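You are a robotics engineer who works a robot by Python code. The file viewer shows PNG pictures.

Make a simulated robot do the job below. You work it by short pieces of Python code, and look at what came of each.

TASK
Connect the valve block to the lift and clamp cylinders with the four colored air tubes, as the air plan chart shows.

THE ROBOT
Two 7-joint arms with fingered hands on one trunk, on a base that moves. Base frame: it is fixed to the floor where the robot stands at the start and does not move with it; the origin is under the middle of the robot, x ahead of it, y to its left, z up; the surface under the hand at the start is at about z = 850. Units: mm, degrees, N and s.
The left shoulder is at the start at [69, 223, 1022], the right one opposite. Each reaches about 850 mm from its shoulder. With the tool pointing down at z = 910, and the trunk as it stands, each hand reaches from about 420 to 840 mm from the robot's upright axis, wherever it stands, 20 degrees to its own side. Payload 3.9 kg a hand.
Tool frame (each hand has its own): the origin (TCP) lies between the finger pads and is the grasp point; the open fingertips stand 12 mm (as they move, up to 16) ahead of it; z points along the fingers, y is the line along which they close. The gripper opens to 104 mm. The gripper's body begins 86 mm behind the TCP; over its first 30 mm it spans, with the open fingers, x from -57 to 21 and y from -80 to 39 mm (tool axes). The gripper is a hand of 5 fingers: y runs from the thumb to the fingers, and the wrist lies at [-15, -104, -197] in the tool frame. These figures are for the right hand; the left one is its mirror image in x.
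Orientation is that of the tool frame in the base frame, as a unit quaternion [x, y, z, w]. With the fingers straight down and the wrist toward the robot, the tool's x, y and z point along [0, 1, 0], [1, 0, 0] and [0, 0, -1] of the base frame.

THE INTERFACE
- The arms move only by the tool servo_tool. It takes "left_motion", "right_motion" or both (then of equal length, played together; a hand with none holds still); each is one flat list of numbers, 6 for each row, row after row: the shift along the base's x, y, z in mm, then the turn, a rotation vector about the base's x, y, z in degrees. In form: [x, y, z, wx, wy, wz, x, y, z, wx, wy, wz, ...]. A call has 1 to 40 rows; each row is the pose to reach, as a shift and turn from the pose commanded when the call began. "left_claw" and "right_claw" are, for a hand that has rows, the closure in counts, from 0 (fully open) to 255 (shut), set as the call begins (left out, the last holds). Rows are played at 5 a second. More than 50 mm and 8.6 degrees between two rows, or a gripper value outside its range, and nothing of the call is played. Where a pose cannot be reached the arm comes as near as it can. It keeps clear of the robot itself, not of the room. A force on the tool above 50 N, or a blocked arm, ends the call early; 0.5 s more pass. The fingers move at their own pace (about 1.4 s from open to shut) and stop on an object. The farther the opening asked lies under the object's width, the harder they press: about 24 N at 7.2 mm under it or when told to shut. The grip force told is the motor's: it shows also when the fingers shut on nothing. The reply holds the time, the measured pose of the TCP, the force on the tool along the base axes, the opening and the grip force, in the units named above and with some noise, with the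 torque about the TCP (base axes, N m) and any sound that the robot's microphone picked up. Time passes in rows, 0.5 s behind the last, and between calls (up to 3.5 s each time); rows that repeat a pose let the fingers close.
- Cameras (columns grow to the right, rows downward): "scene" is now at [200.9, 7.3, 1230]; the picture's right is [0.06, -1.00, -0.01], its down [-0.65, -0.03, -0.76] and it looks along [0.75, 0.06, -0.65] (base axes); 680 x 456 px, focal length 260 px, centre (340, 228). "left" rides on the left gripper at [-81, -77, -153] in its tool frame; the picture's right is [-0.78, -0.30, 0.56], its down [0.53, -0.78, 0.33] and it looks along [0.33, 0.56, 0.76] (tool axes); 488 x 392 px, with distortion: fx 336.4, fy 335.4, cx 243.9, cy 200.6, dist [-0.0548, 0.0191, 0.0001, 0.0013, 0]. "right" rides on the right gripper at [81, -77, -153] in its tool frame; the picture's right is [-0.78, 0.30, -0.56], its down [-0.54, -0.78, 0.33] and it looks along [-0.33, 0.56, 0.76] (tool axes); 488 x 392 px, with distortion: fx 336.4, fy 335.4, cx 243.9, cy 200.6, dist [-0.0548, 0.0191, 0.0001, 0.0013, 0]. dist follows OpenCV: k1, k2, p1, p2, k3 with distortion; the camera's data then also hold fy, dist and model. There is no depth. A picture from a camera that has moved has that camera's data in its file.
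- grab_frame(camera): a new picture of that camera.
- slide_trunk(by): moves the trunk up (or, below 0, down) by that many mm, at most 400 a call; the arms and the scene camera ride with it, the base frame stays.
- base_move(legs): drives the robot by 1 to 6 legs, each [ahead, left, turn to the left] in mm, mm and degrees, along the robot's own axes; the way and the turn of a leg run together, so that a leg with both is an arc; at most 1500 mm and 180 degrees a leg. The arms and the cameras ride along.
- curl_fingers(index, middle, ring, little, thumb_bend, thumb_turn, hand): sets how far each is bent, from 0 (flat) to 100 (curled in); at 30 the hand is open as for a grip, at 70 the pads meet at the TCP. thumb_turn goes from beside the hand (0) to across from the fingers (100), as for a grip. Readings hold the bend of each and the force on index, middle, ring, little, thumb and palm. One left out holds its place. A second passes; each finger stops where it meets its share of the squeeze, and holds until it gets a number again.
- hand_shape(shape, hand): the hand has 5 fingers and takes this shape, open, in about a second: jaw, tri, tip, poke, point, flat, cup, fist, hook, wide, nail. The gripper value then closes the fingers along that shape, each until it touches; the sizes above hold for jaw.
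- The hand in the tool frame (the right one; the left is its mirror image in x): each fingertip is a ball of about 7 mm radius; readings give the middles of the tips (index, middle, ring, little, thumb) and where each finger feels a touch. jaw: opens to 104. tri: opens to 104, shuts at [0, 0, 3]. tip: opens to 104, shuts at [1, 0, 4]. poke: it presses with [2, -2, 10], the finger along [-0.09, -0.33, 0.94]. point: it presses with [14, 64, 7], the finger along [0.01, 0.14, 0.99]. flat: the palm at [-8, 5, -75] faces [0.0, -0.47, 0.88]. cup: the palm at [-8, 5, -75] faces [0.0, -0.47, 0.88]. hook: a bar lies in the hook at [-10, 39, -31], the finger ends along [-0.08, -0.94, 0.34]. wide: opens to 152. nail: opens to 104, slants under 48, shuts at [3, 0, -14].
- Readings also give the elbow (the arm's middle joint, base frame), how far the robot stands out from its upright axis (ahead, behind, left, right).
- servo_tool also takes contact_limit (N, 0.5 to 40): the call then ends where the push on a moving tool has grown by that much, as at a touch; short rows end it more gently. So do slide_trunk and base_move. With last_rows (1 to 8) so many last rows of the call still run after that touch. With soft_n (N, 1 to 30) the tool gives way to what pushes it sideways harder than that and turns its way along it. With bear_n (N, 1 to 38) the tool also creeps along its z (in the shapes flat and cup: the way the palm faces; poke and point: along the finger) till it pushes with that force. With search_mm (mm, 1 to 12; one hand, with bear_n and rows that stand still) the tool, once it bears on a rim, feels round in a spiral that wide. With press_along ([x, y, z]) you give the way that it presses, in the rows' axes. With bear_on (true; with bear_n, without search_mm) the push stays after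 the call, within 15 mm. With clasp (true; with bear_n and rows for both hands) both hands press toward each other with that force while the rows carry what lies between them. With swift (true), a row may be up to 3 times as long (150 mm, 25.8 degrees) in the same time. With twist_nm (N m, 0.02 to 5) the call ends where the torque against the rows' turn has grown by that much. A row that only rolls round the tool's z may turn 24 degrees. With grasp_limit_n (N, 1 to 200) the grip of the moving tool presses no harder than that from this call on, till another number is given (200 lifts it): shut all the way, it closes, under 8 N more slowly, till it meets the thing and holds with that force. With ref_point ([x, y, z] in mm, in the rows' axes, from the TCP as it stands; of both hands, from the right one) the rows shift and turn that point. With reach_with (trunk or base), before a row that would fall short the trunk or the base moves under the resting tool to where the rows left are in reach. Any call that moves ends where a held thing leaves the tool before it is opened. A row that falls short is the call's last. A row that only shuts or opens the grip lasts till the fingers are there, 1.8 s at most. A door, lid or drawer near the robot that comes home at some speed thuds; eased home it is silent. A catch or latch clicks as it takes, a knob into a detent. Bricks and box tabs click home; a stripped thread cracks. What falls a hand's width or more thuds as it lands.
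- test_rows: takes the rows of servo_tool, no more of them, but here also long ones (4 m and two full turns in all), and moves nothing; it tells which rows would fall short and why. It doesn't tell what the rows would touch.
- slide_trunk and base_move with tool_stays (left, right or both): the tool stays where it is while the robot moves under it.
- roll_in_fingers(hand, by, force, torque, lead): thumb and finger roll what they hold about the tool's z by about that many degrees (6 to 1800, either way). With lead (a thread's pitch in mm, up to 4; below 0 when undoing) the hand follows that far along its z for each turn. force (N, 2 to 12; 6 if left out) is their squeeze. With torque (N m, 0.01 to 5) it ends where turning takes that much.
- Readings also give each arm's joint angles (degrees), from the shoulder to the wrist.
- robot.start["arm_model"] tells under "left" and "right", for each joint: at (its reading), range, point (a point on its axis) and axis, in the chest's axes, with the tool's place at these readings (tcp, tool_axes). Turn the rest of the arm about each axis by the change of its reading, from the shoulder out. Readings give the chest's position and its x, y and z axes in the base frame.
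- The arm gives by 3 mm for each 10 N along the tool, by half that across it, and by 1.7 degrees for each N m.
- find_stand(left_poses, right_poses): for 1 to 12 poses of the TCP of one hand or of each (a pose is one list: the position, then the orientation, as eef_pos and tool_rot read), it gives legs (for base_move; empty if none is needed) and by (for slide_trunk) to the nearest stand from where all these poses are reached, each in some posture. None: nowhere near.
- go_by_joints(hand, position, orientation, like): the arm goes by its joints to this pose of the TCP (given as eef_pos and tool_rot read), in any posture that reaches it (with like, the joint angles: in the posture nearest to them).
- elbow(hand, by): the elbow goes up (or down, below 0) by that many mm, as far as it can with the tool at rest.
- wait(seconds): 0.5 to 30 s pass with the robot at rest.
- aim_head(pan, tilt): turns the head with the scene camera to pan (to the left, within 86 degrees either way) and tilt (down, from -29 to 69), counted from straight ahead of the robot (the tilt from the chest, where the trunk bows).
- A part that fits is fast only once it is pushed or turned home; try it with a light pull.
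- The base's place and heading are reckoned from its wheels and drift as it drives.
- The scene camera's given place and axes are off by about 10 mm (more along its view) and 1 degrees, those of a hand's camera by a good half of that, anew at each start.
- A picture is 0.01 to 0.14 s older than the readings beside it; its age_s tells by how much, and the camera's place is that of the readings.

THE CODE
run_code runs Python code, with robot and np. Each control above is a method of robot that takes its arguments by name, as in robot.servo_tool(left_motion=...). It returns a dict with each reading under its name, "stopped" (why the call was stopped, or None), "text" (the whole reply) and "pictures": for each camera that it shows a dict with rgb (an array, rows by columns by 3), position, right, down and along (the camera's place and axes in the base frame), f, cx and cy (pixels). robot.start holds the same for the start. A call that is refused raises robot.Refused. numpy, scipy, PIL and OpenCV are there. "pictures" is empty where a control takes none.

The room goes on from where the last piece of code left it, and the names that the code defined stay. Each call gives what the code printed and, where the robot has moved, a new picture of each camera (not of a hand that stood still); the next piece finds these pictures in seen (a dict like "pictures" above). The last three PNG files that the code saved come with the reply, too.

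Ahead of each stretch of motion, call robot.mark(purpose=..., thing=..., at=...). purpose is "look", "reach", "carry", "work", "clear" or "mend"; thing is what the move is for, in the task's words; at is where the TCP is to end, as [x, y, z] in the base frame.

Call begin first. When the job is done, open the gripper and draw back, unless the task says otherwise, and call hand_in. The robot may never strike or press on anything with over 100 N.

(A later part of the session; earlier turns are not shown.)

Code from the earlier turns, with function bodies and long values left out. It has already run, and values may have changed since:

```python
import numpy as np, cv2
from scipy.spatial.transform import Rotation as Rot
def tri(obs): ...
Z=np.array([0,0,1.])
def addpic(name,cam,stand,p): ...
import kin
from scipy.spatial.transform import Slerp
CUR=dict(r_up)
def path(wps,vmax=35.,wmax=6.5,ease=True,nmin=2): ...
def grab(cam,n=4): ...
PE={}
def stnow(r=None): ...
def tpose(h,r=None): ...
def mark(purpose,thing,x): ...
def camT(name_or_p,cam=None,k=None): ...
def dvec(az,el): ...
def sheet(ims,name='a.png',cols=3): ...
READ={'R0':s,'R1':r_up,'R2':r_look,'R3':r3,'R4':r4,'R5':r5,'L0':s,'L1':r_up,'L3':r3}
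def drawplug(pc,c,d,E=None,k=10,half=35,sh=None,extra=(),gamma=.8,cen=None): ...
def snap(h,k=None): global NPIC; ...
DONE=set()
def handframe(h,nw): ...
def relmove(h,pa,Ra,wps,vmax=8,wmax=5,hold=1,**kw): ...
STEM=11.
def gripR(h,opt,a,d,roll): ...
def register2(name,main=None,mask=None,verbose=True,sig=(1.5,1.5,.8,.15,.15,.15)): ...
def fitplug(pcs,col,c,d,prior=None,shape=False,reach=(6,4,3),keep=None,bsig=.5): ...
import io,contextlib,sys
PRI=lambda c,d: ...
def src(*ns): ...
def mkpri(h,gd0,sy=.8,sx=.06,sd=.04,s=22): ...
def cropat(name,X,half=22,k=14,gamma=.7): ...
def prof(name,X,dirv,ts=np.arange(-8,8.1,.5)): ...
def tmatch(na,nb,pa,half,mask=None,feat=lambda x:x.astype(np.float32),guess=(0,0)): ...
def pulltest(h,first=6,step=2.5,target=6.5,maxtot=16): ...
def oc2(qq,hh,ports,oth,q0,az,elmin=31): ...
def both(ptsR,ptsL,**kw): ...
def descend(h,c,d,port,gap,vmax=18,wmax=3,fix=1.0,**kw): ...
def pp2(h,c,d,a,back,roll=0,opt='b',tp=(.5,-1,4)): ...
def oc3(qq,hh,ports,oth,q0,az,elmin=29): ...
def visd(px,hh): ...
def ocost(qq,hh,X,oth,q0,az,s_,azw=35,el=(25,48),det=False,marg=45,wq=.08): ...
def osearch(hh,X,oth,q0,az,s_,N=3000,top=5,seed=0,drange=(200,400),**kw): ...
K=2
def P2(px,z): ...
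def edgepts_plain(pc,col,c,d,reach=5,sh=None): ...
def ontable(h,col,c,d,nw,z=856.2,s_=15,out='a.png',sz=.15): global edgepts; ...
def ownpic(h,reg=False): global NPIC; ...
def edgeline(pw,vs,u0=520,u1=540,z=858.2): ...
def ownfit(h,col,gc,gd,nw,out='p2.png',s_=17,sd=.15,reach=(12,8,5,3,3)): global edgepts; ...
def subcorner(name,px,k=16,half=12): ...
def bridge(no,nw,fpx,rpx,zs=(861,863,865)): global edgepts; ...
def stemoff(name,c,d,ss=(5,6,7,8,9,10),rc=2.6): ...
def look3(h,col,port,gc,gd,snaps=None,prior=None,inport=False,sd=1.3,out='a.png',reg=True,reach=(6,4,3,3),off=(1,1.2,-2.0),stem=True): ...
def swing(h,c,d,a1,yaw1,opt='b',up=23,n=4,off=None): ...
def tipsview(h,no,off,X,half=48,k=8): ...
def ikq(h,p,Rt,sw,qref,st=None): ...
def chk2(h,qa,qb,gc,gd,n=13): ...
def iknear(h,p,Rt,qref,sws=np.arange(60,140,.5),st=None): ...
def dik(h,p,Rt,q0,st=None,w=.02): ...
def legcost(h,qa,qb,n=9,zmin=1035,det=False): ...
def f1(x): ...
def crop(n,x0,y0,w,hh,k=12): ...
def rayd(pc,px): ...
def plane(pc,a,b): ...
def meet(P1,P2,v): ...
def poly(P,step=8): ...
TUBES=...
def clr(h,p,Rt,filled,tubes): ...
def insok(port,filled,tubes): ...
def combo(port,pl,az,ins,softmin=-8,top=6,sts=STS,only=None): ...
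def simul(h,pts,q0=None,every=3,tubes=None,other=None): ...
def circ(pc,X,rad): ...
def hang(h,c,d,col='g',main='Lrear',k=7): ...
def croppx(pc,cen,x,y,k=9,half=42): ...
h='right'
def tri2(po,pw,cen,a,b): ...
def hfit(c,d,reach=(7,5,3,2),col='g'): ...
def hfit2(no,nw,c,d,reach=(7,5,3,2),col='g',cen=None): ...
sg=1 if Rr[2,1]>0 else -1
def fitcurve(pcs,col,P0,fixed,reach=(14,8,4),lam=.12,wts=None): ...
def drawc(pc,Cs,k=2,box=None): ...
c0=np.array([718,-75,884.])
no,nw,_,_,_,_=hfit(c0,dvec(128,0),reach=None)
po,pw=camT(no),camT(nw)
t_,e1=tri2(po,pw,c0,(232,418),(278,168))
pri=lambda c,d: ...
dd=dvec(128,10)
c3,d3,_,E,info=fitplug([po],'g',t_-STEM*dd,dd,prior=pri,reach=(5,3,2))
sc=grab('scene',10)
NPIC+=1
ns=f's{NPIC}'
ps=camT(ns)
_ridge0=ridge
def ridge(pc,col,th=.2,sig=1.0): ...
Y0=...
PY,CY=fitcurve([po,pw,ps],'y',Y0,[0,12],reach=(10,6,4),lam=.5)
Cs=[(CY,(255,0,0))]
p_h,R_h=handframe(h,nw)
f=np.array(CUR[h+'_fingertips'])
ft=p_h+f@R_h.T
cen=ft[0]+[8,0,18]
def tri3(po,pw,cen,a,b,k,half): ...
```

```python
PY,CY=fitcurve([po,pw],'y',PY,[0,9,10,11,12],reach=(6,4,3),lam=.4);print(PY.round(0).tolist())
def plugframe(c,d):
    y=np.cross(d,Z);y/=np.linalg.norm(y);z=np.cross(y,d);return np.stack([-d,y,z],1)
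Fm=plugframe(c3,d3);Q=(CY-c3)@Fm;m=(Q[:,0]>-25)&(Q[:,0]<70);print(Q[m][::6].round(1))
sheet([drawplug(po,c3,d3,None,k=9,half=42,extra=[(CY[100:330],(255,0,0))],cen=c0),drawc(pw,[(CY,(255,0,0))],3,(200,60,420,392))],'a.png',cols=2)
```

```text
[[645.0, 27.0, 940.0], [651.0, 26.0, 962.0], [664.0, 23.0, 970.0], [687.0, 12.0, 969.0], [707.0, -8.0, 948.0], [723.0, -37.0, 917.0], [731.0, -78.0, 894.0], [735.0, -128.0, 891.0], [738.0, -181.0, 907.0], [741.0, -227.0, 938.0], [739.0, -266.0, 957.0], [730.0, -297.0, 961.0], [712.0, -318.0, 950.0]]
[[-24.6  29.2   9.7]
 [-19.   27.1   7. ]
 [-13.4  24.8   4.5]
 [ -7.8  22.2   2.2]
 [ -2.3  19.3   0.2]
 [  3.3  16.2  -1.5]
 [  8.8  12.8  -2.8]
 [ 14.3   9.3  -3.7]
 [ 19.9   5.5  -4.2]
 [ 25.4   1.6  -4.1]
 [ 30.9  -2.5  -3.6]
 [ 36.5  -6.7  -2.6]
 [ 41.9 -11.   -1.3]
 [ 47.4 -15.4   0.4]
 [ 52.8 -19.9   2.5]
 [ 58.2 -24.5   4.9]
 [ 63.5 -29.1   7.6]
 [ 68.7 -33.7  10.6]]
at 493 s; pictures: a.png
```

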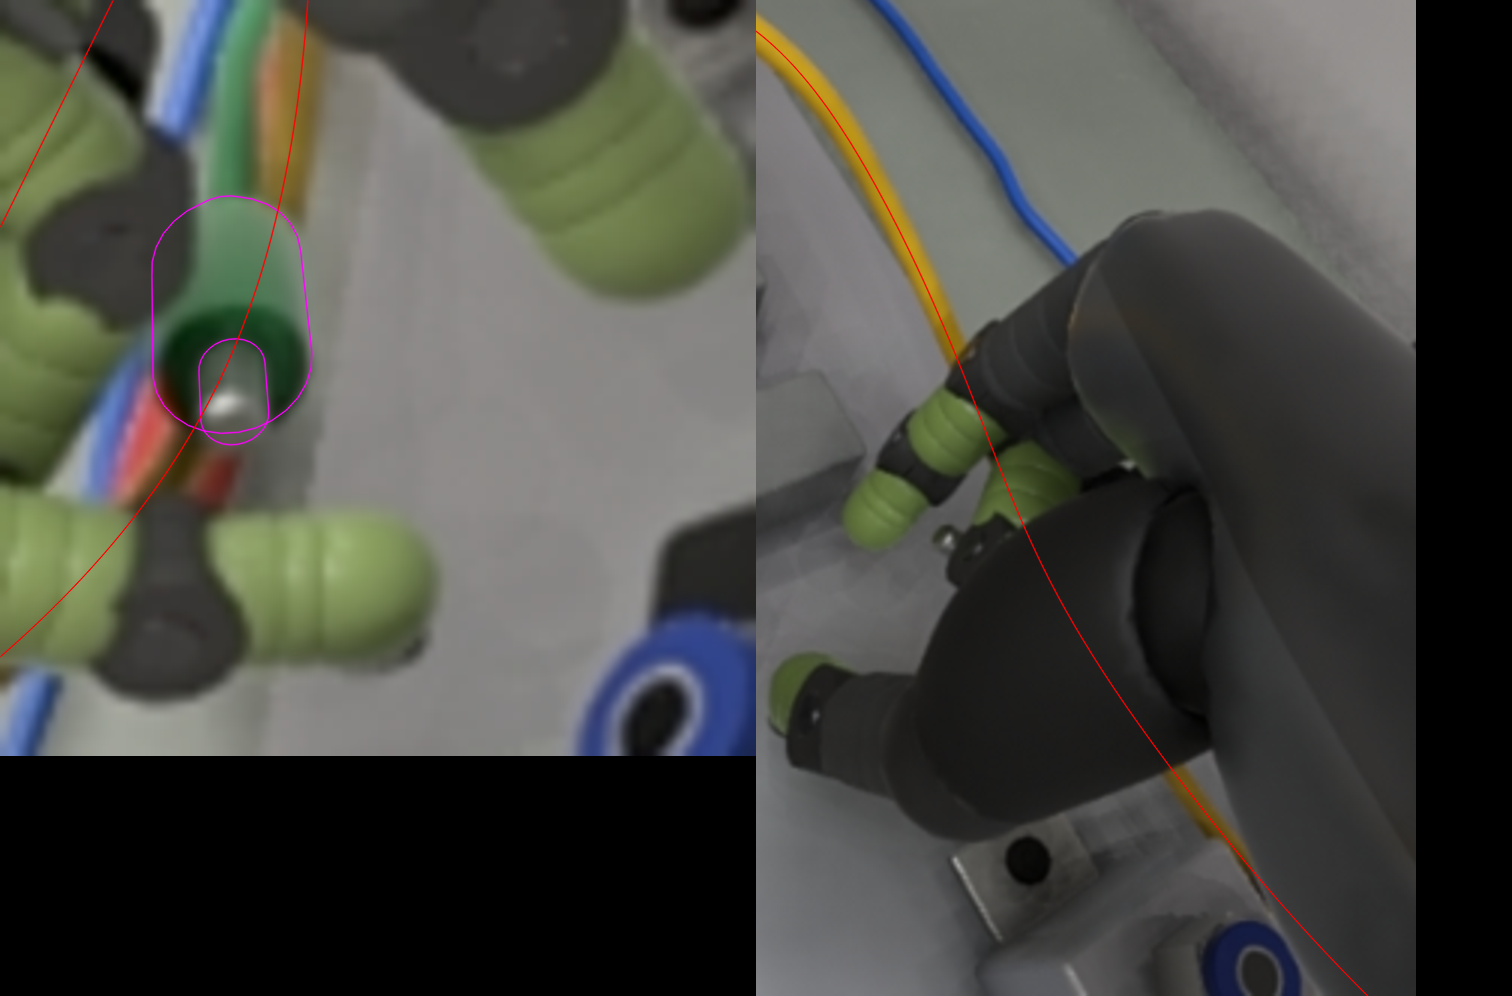

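```python
los=c3-po['position'];los/=np.linalg.norm(los);w_=np.exp(-((CY[:,1]+85)/45)**2)
vv=CY-po['position'];vv/=np.linalg.norm(vv,axis=1)[:,None];CY2=CY+11*w_[:,None]*vv
Q=(CY2-c3)@Fm;m=(Q[:,0]>-15)&(Q[:,0]<50);print(Q[m][::6].round(1))
def idxpts(yi):
    A=np.array([[0,yi+2.5,5,6.5],[0,yi+12.5,-8,8],[3,yi+19,-32,9]]);return np.r_[np.linspace(A[0],A[1],5),np.linspace(A[1],A[2],5)[1:]]
def ydist(p,Rt,yi,C): X=idxpts(yi);P=p+X[:,:3]@Rt.T;return (np.linalg.norm(P[:,None]-C[None],axis=-1).min(1)-X[:,3]-3).min()
st=stnow()
for s_ in (6,10):
  for az_ in (122,132,142):
    for a_ in (0,10,20):
      for rl in (10,20,28):
        dd=dvec(az_,16);R1=gripR(h,'a',a_,dd,sg*rl);P=c3-s_*d3-R1@np.array([0,0,2.0])
        cl=clr(h,P,R1,sorted(DONE),[TUBES['r']])
        if cl[1]>5: print(s_,az_,a_,rl,'yel %.1f %.1f'%(ydist(P,R1,14,CY),ydist(P,R1,14,CY2)),np.round(cl,0))
```

```text
[[-14.4  28.5   5.7]
 [ -8.   26.4   3. ]
 [ -1.4  24.1   0.5]
 [  5.2  21.6  -1.8]
 [ 11.8  18.7  -3.7]
 [ 18.3  15.6  -5.2]
 [ 24.7  12.1  -6.2]
 [ 30.8   8.4  -6.7]
 [ 36.5   4.3  -6.6]
 [ 41.7  -0.1  -5.8]
 [ 46.5  -4.7  -4.6]]
6 122 0 10 yel -5.0 -4.5 [103.  21.  22.]
6 122 0 20 yel -2.9 -1.9 [88. 14. -6.]
6 122 0 28 yel -1.0 0.3 [ 74.   9. -27.]
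6 122 10 10 yel -5.2 -4.4 [118.  17.  12.]
6 122 10 20 yel -3.0 -1.9 [106.   9. -17.]
6 122 20 10 yel -5.3 -4.4 [133.  12.   2.]
6 122 20 20 yel -3.1 -1.8 [119.   9. -26.]
6 132 0 10 yel -6.8 -4.8 [111.  21.  28.]
6 132 0 20 yel -4.5 -2.8 [100.  18.  -2.]
6 132 0 28 yel -2.4 -0.6 [ 85.  13. -27.]
6 132 10 10 yel -7.1 -4.6 [127.  14.  23.]
6 132 10 20 yel -4.6 -2.7 [116.  10.  -7.]
6 132 10 28 yel -2.5 -0.6 [109.   9. -31.]
6 132 20 10 yel -7.2 -4.4 [146.   7.  18.]
6 142 0 10 yel -8.8 -4.5 [119.  16.  37.]
6 142 0 20 yel -6.1 -2.9 [112.  10.   7.]
6 142 0 28 yel -3.8 -1.2 [104.   8. -18.]
6 142 10 10 yel -8.9 -4.5 [139.  11.  38.]
6 142 20 10 yel -8.9 -4.5 [145.   5.  37.]
10 122 0 10 yel -3.0 -4.5 [106.  20.  21.]
10 122 0 20 yel -1.2 -1.7 [91. 13. -7.]
10 122 0 28 yel 0.4 0.6 [ 76.   7. -29.]
10 122 10 10 yel -3.2 -4.5 [121.  16.  11.]
10 122 10 20 yel -1.4 -1.7 [109.  10. -18.]
10 122 20 10 yel -3.4 -4.5 [136.   8.   2.]
10 122 20 20 yel -1.5 -1.6 [122.   7. -26.]
10 132 0 10 yel -4.8 -5.3 [114.  18.  27.]
10 132 0 20 yel -2.9 -2.8 [103.  14.  -3.]
10 132 0 28 yel -1.1 -0.5 [ 88.  12. -27.]
10 132 10 10 yel -5.0 -5.3 [130.  11.  23.]
10 132 10 20 yel -3.1 -2.7 [119.   6.  -7.]
10 132 10 28 yel -1.3 -0.5 [112.   6. -31.]
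10 142 0 10 yel -6.8 -5.2 [122.  13.  37.]
10 142 0 20 yel -4.8 -3.4 [114.   6.   7.]
10 142 10 10 yel -7.1 -5.0 [141.   8.  38.]
at 493 s; pictures: none, as the robot has not moved
```

```python
p0,R0=tpose(h);off=p_h-p0
R1=gripR(h,'a',3,dvec(127,16),sg*16);tpz=np.array([0,0,3.5])
def pf(s_,y_,z_,c=None,d=None):
    c=c3 if c is None else c;d=d3 if d is None else d;return c+plugframe(c,d)@np.array([s_,y_,z_])
mid=c3+7*d3+R1[:,2]*1.5-R1[:,1]*1.5;pA=mid-R1@tpz;pW=pf(-19,-5,-3)-R1@tpz
Rw=Slerp([0,1],Rot.from_matrix([R0,R1]))(.8).as_matrix()
wps=[(pW,Rw),(pA,R1)];pts=path([(p0,R0)]+wps,5,3)
o=simul(h,pts,every=0,tubes=[TUBES['r']]);print(o[-1])
PL=np.array([c3+t*d3 for t in np.linspace(0,11,6)])
print([(round(ydist(p,Rm,17,CY2),1),round(ydist(p,Rm,17,PL),1)) for p,Rm in pts],pA,off)
```

```text
rows 10 min [51.79 88.29 21.67  5.95 92.17] limit margin [ 84.63  67.45  29.24  50.26 118.8   76.66  60.22]
[ 708.86  -66.36  906.29   70.78   49.38 -102.33   93.69    8.16  -38.34  111.78  100.87   51.79   95.46   21.67    5.95  109.  ]
[(np.float64(2.5), np.float64(5.1)), (np.float64(2.8), np.float64(5.2)), (np.float64(2.5), np.float64(5.3)), (np.float64(1.4), np.float64(5.3)), (np.float64(0.9), np.float64(5.3)), (np.float64(0.8), np.float64(6.0)), (np.float64(-0.3), np.float64(6.8)), (np.float64(-1.2), np.float64(7.7)), (np.float64(-2.0), np.float64(8.4)), (np.float64(-2.3), np.float64(8.7))] [708.86 -66.36 906.29] [ 1.13 -0.12 -1.06]
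at 493 s; pictures: none, as the robot has not moved
```

```python
mark('mend','green tube plug',pA)
r=relmove(h,p0+off*.5,R0,wps,vmax=5,wmax=3,hold=2,claw=208)
no,nw=snap(h)
with contextlib.redirect_stdout(io.StringIO()): register2(no,None,sig=(2.5,2.5,1.2,.2,.2,.2));register2(nw,None,sig=(3,3,1.5,.2,.2,.2))
c0=c3.copy();_=hfit2(no,nw,c3,d3,reach=None)
```

```text
t 495.8 stopped: None | trunk [-385.0, 7.0] chest [ 126.27 -344.13 1272.1 ]
right T [708.43 -65.98 906.  ] F(t) [-0.73  0.33 -0.8 ] Tq [0.0, 0.0, -0.02] w 16.9 gf 0.0 ff [0.0, 0.0, 0.1, 0.0, 0.0, 0.1] 
    q [70.7, 49.4, -102.5, 93.9, 7.9, -38.5, 112.2] sw 101 clear 55
  >> left_mean force : [-0.11, 0.37, 0.59]
  >> right_mean force : [-0.55, -0.15, -0.07]
  >> right joints allow a turn about the tool's z of : [140.0, -340.0]
o179 w179 front [714.64 -69.73 902.89] az 132.1 el 16.5 in hand [-7.28  1.95 -0.02] [ 1.   -0.08  0.02] tips [-0.5 14.6  4.3] [ -1.2 -17.1   3. ] ff [0.0, 0.0, 0.1, 0.0, 0.0, 0.1]
outward of index -4.2, of thumb -2.9; pinch -6.7 behind the front
at 496 s; pictures: scene, right, a.png
```

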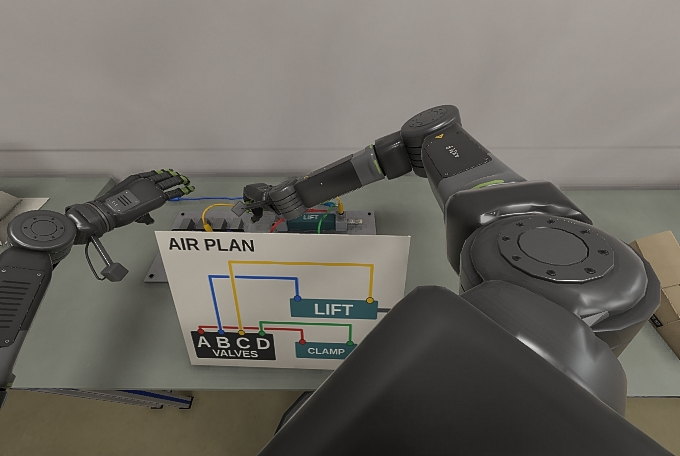

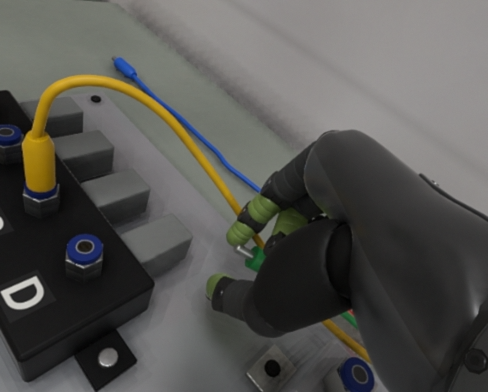

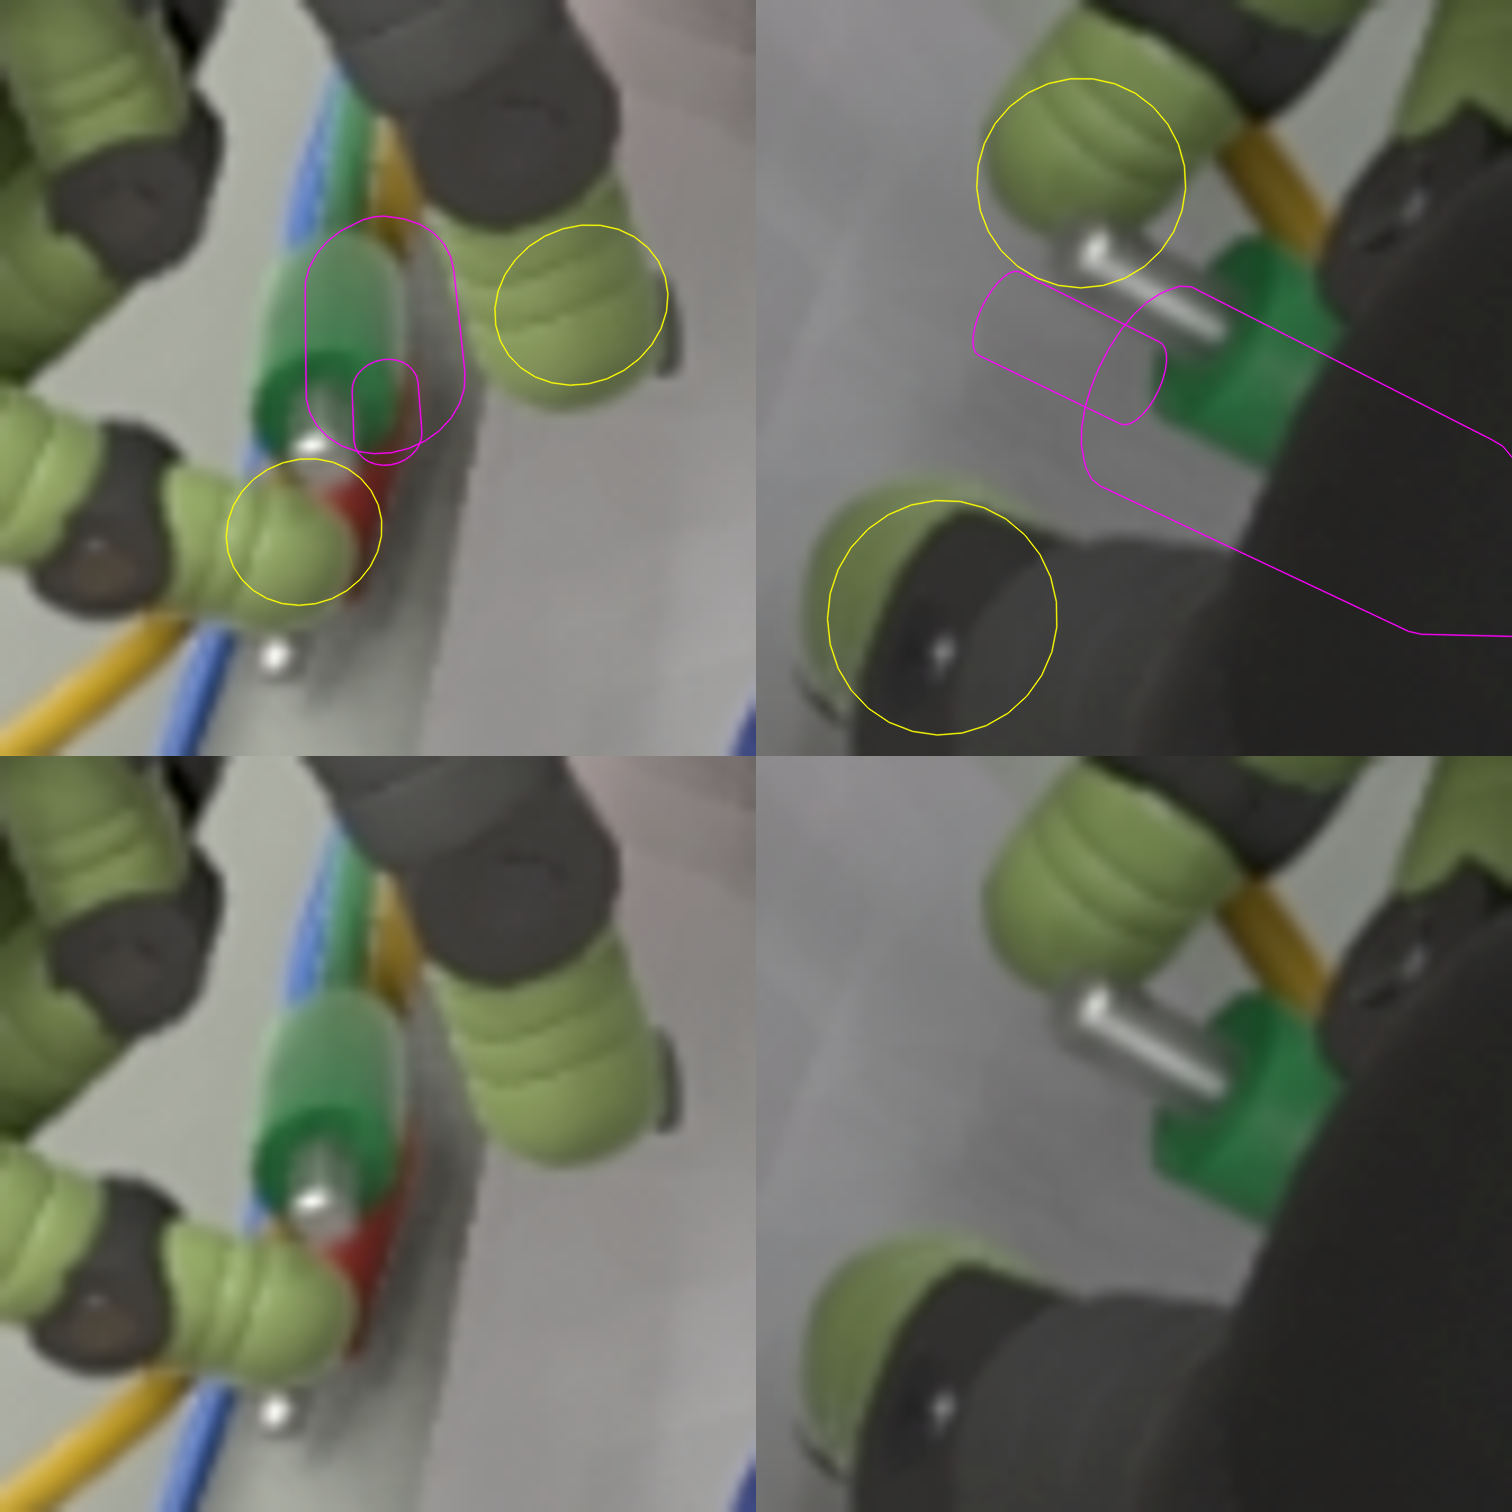

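```python
po,pw=camT(no),camT(nw);p_h,R_h=handframe(h,nw);f=np.array(CUR[h+'_fingertips'])
t_,e1=tri2(po,pw,c0,(320,458),(325,245));f_,e2=tri2(po,pw,c0,(324,410),(468,332));print(t_,e1,f_,e2,np.linalg.norm(t_-f_))
i_,e3=tri2(po,pw,c0,(285,560),(325,148));th_,e4=tri2(po,pw,c0,(563,328),(180,605));print('index',(i_-p_h)@R_h,e3,f[0],'thumb',(th_-p_h)@R_h,e4,f[4])
no,nw,c4,d4,gc,gd=hfit2(no,nw,f_,dvec(129,14),reach=(3,3,2),cen=c0);print(p_h-tpose(h)[0],PE[no],PE[nw])
```

```text
[715.   -61.29 907.71] [0.14, 0.14] [722.79 -69.82 903.38] [0.42, 0.42] 12.337572281441833
index [-0.17 17.6   5.44] [0.08, 0.08] [-0.5 14.6  4.3] thumb [ -0.91 -15.56   3.84] [0.75, 0.75] [ -1.2 -17.1   3. ]
[(33, -0.53, 0.09), (14, -0.06, 0.15)]
o179 w179 front [720.83 -69.38 905.47] az 124.6 el 14.7 in hand [-9.76  7.84 -2.05] [1.   0.03 0.08] tips [-0.5 14.6  4.3] [ -1.2 -17.1   3. ] ff [0.0, 0.0, 0.1, 0.0, 0.0, 0.1]
outward of index -5.6, of thumb -4.3; pinch -9.1 behind the front
[ 0.41  0.7  -1.28] [-1.19  2.55 -0.75 -0.01  0.03  0.08] [0. 0. 0. 0. 0. 0.]
at 496 s; pictures: a.png
```

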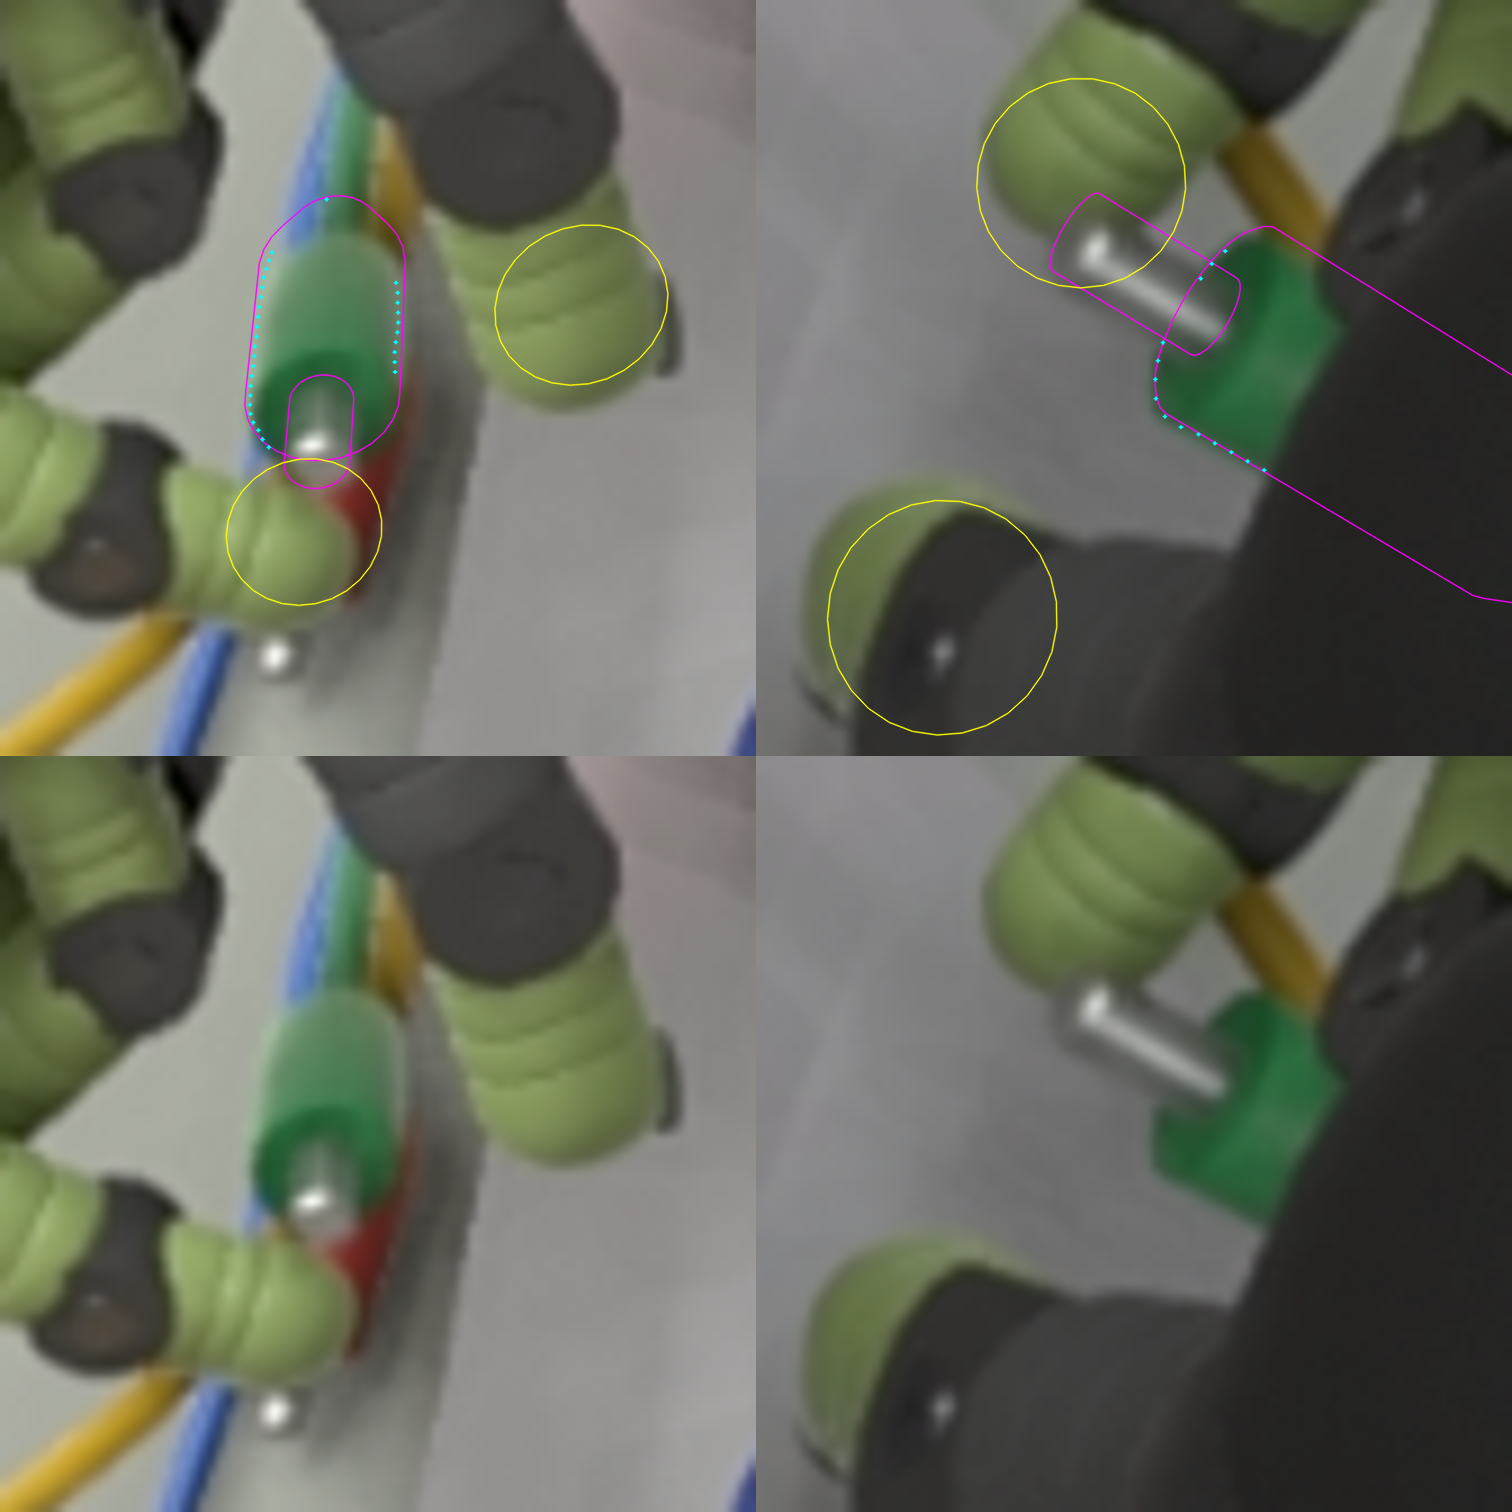

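```python
pa,pb=camT('o177'),camT(no);Cs=[(CY2,(255,0,0))]
sheet([drawc(pa,Cs,5,(310,0,460,230)),drawc(pb,Cs,5,(310,0,460,230)),drawc(pw,Cs,4,(150,60,400,392))],'a.png',cols=3)
```

```text
at 496 s; pictures: none, as the robot has not moved
```

View /tmp/a.png

```text
The path /tmp/a.png does not exist. Please provide a valid path.
```

```python
import os;print(os.getcwd())
sheet([drawc(pa,Cs,4,(310,0,460,230)),drawc(pb,Cs,4,(310,0,460,230)),drawc(pw,Cs,3,(150,60,400,392))],'b.png',cols=3)
```

```text
/workdir/runs/start0
at 496 s; pictures: none, as the robot has not moved
```

View /workdir/runs/start0/b.png

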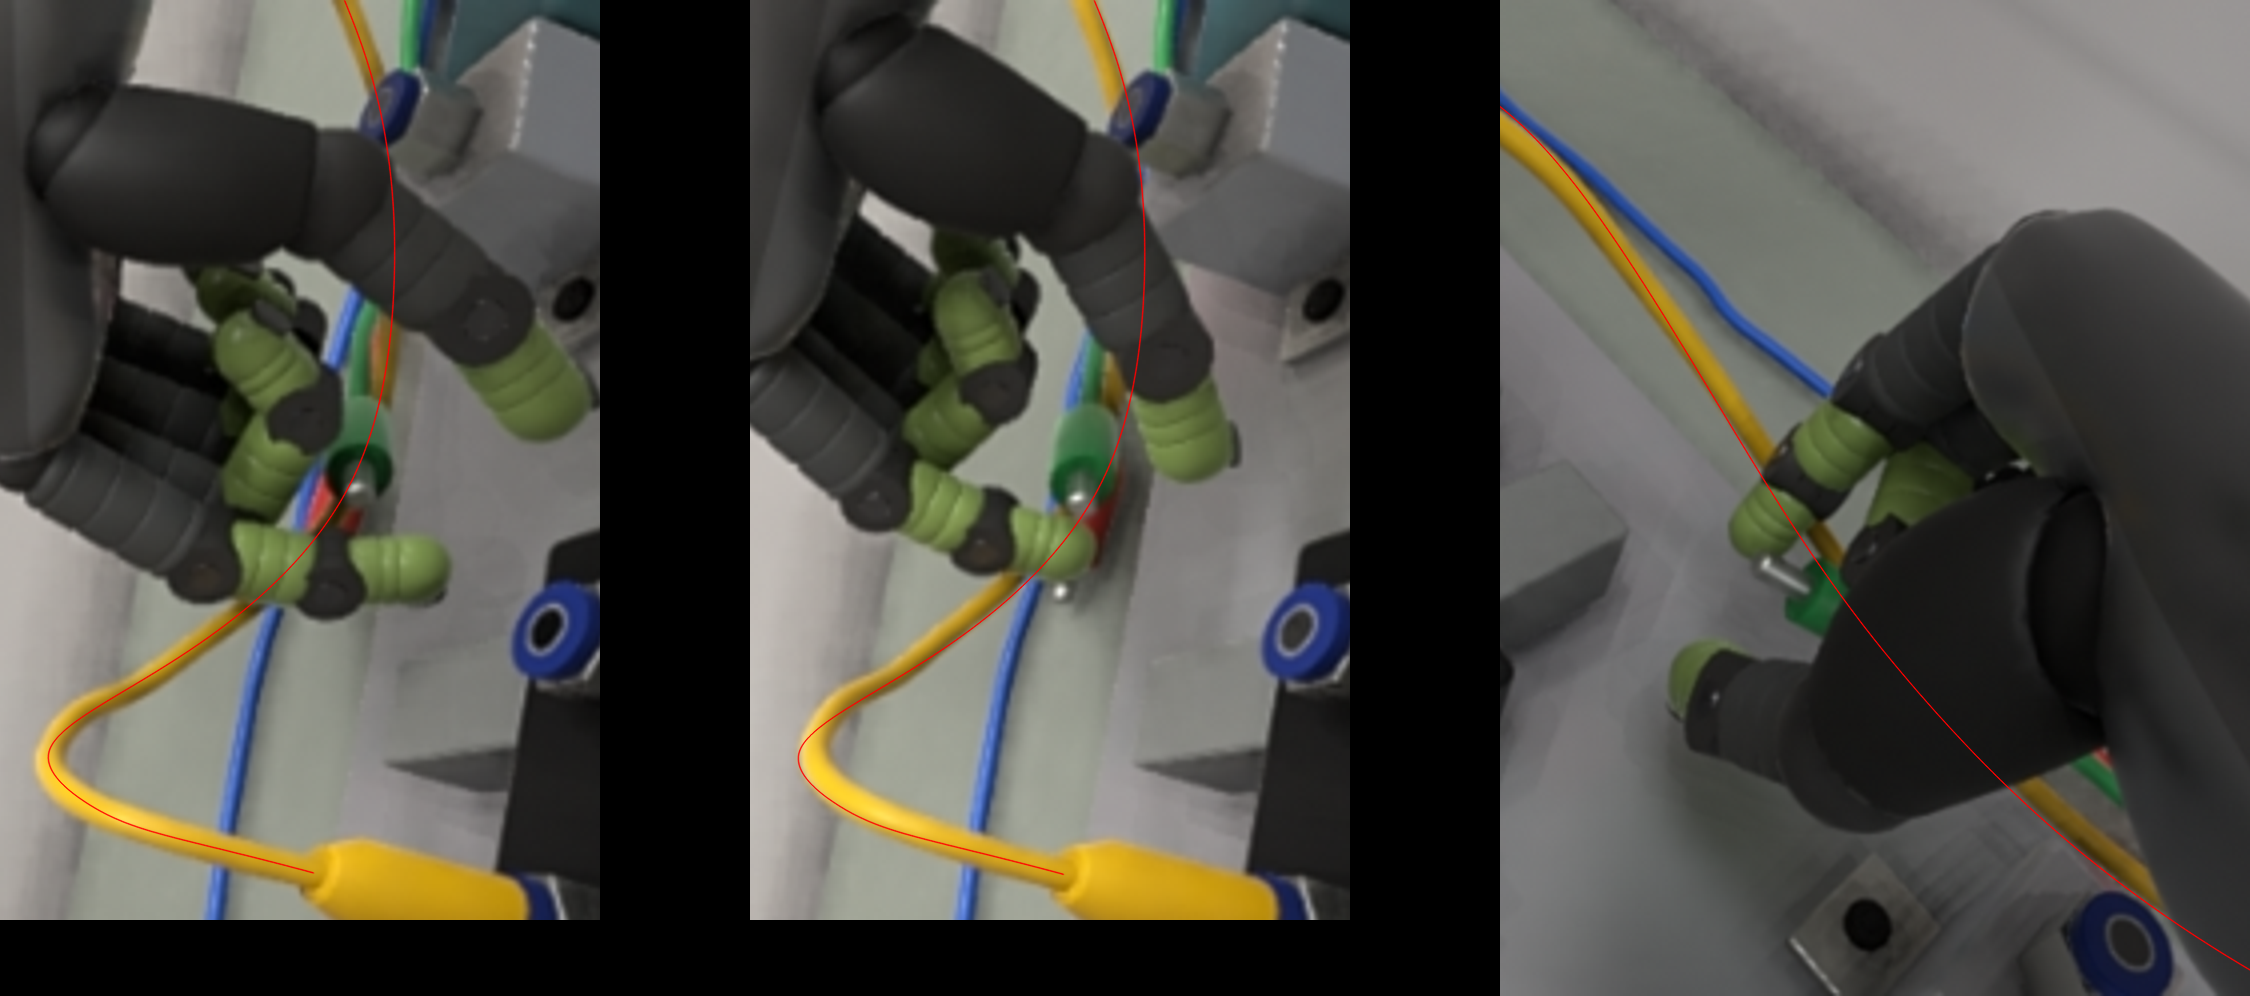

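```python
CY3=CY+6*w_[:,None]*vv;Q=(CY3-c3)@Fm;m=(Q[:,0]>-15)&(Q[:,0]<45);print(Q[m][::6].round(1))
print('now',ydist(p_h,R_h,14.6,CY3),ydist(p_h,R_h,14.6,CY),ydist(p_h,R_h,14.6,CY2))
for s_ in (19,23):
  for az_ in (105,112,120,128):
    for a_ in (0,10,20):
      for rl in (8,16,24):
        dd=dvec(az_,16);R1=gripR(h,'a',a_,dd,sg*rl);P=c3-s_*d3-R1@np.array([0,0,2.0])
        cl=clr(h,P,R1,sorted(DONE),[TUBES['r']]);yd=ydist(P,R1,12,CY3)
        if cl[1]>3 and yd>-2.5: print(s_,az_,a_,rl,'yel %.1f %.1f'%(yd,ydist(P,R1,16,CY3)),np.round(cl,0))
```

```text
[[-14.1  27.    5.2]
 [ -8.   24.7   2.7]
 [ -1.9  22.1   0.4]
 [  4.3  19.3  -1.6]
 [ 10.4  16.3  -3.3]
 [ 16.4  12.9  -4.6]
 [ 22.4   9.3  -5.4]
 [ 28.1   5.5  -5.6]
 [ 33.7   1.4  -5.3]
 [ 39.   -2.9  -4.4]
 [ 44.   -7.4  -3.1]]
now -3.724397051084763 -5.84141205030459 -2.0308895206872455
19 105 0 8 yel -1.4 2.0 [85. 12. 23.]
19 105 0 16 yel 0.1 3.5 [72.  7.  4.]
19 105 10 8 yel -1.4 2.0 [99.  6.  5.]
19 105 20 8 yel -1.4 2.0 [116.   6. -12.]
19 112 0 8 yel -2.0 1.3 [97. 15. 22.]
19 112 0 16 yel -0.5 2.8 [83. 10.  2.]
19 112 0 24 yel 1.1 4.4 [ 75.   4. -19.]
19 112 10 8 yel -2.1 1.2 [114.  12.   8.]
19 112 10 16 yel -0.6 2.7 [101.   7. -14.]
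19 112 20 8 yel -2.1 1.1 [133.   7.  -5.]
19 112 20 16 yel -0.5 2.7 [122.   5. -27.]
19 120 0 16 yel -1.4 1.7 [98. 14.  2.]
19 120 0 24 yel 0.3 3.3 [ 89.   8. -21.]
19 120 10 16 yel -1.5 1.6 [117.   8.  -9.]
19 120 10 24 yel 0.2 3.2 [105.   9. -32.]
19 128 0 16 yel -2.4 0.4 [112.  10.   5.]
19 128 0 24 yel -0.7 2.1 [ 97.   9. -19.]
23 105 0 8 yel 0.2 3.9 [88. 12. 21.]
23 105 0 16 yel 1.5 5.1 [74.  6.  3.]
23 105 10 8 yel 0.2 3.8 [102.   8.   4.]
23 105 20 8 yel 0.2 3.8 [119.   6. -13.]
23 105 20 16 yel 1.5 5.1 [109.   4. -34.]
23 112 0 8 yel -0.4 3.2 [100.  16.  21.]
23 112 0 16 yel 1.0 4.5 [85. 10.  0.]
23 112 0 24 yel 2.3 5.8 [ 77.   4. -20.]
23 112 10 8 yel -0.5 3.1 [117.  12.   7.]
23 112 10 16 yel 0.9 4.4 [104.   9. -15.]
23 112 10 24 yel 2.2 5.8 [ 97.   3. -37.]
23 112 20 8 yel -0.5 3.0 [136.   4.  -5.]
23 112 20 16 yel 0.9 4.3 [125.   3. -28.]
23 120 0 8 yel -1.3 2.1 [115.  15.  24.]
23 120 0 16 yel 0.1 3.5 [100.  12.   1.]
23 120 0 24 yel 1.5 4.9 [ 92.   9. -22.]
23 120 10 8 yel -1.4 2.0 [132.   7.  14.]
23 120 10 16 yel -0.0 3.3 [120.   4.  -9.]
23 120 10 24 yel 1.4 4.7 [108.   5. -32.]
23 128 0 8 yel -2.4 0.8 [123.  11.  29.]
23 128 0 16 yel -0.9 2.2 [115.   6.   5.]
23 128 0 24 yel 0.6 3.7 [100.   5. -20.]
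at 496 s; pictures: none, as the robot has not moved
```

```python
p0,R0=tpose(h);off=p_h-p0
R2=gripR(h,'a',17,dvec(114,16),sg*10)
pT=c3-20*d3-R2@np.array([0,0,2.0]);print(pT,np.round(clr(h,pT,R2,sorted(DONE),[TUBES['r']]),1),ydist(pT,R2,12,CY3))
Pp,rr=kin.hpts(h,pT,R2);dl=kin.dlow(Pp)-rr
for j in np.argsort(dl)[:3]: print(kin.HS[j],Pp[j],dl[j])
pH=pT+[0,0,15]
S_=Slerp([0,1],Rot.from_matrix([R0,R2]))
wps=[(p0+off*.5+3*d3+[0,0,9],R0),(p0+off*.5+[1,-3,17],S_(.25).as_matrix()),(pH,R2)]
pts=path([(p0+off*.5,R0)]+wps,6,3.5);o=simul(h,pts,every=0,tubes=[TUBES['r']]);print(o[-1])
PL=np.array([c3+t*d3 for t in np.linspace(-26,11,20)])
print([(round(float(ydist(p,Rm,18,CY3)),1),round(float(ydist(p,Rm,18,PL)),1)) for p,Rm in pts])
```

```text
[727.64 -85.08 898.85] [129.6   7.1  -5. ] -1.6140332140627969
[  0. -42. -45.  13.] [ 692.1  -125.33  928.95] 7.133856576130636
[-25.5  -4.2 -37.5   8. ] [ 736.23 -126.67  915.3 ] 9.120410647606512
[-38.   -5.3 -47.7   8. ] [ 740.76 -142.12  916.77] 12.277699634103566
rows 10 min [ 53.7   89.31  17.51   6.69 104.21] limit margin [ 98.31  71.83  44.4   49.05 153.93  76.25  48.14]
[727.64 -85.08 913.85  65.76  54.04 -96.35  92.45   7.93 -32.02 123.86  99.29  58.63 123.34  17.51   6.69 133.37]
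[(-4.4, 10.2), (-2.2, 11.2), (1.7, 13.5), (6.6, 16.0), (9.5, 16.9), (11.7, 17.6), (13.0, 17.8), (13.5, 17.4), (13.5, 16.9), (13.4, 16.6)]
at 496 s; pictures: none, as the robot has not moved
```

```python
mark('mend','green tube plug',pH)
r=relmove(h,p0+off*.5,R0,wps,vmax=6,wmax=3.5,hold=2,claw=198)
def snapreg():
    no,nw=snap(h)
    with contextlib.redirect_stdout(io.StringIO()): register2(no,None,sig=(2.5,2.5,1.2,.2,.2,.2));register2(nw,None,sig=(3,3,1.5,.2,.2,.2))
    print(PE[no].round(2),PE[nw].round(2));return no,nw
no,nw=snapreg();c0=c3-8*d3+[0,0,4];_=hfit2(no,nw,c3,d3,reach=None,cen=c0)
```

```text
t 498.3 stopped: None | trunk [-385.0, 7.0] chest [ 126.41 -344.31 1272.1 ]
right T [728.78 -86.32 914.9 ] F(t) [-0.4  -0.15 -0.2 ] Tq [0.01, 0.04, -0.01] w 20.4 gf 0.1 ff [0.1, 0.0, 0.0, 0.0, 0.0, 0.1] 
    q [65.1, 54.8, -95.2, 93.7, 8.3, -32.8, 122.7] sw 99 clear 60
  >> left_mean force : [-0.3, 0.36, -0.35]
  >> right_mean force : [0.2, 0.06, 0.5]
  >> right joints allow a turn about the tool's z of : [150.0, -140.0]
[-1.14  2.55 -0.71 -0.01  0.02  0.09] [ 0.58 -0.37  0.12  0.01  0.01  0.  ]
o180 w180 front [714.64 -69.73 902.89] az 132.1 el 16.5 in hand [12.1  -8.97 19.87] [ 0.94 -0.29  0.2 ] tips [ 1.3 17.6  4.3] [ -0.6 -19.3   2.5] ff [0.1, 0.0, 0.0, 0.0, 0.0, 0.1]
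outward of index 13.2, of thumb 14.6; pinch 16.7 behind the front
at 498 s; pictures: scene, right, a.png
```

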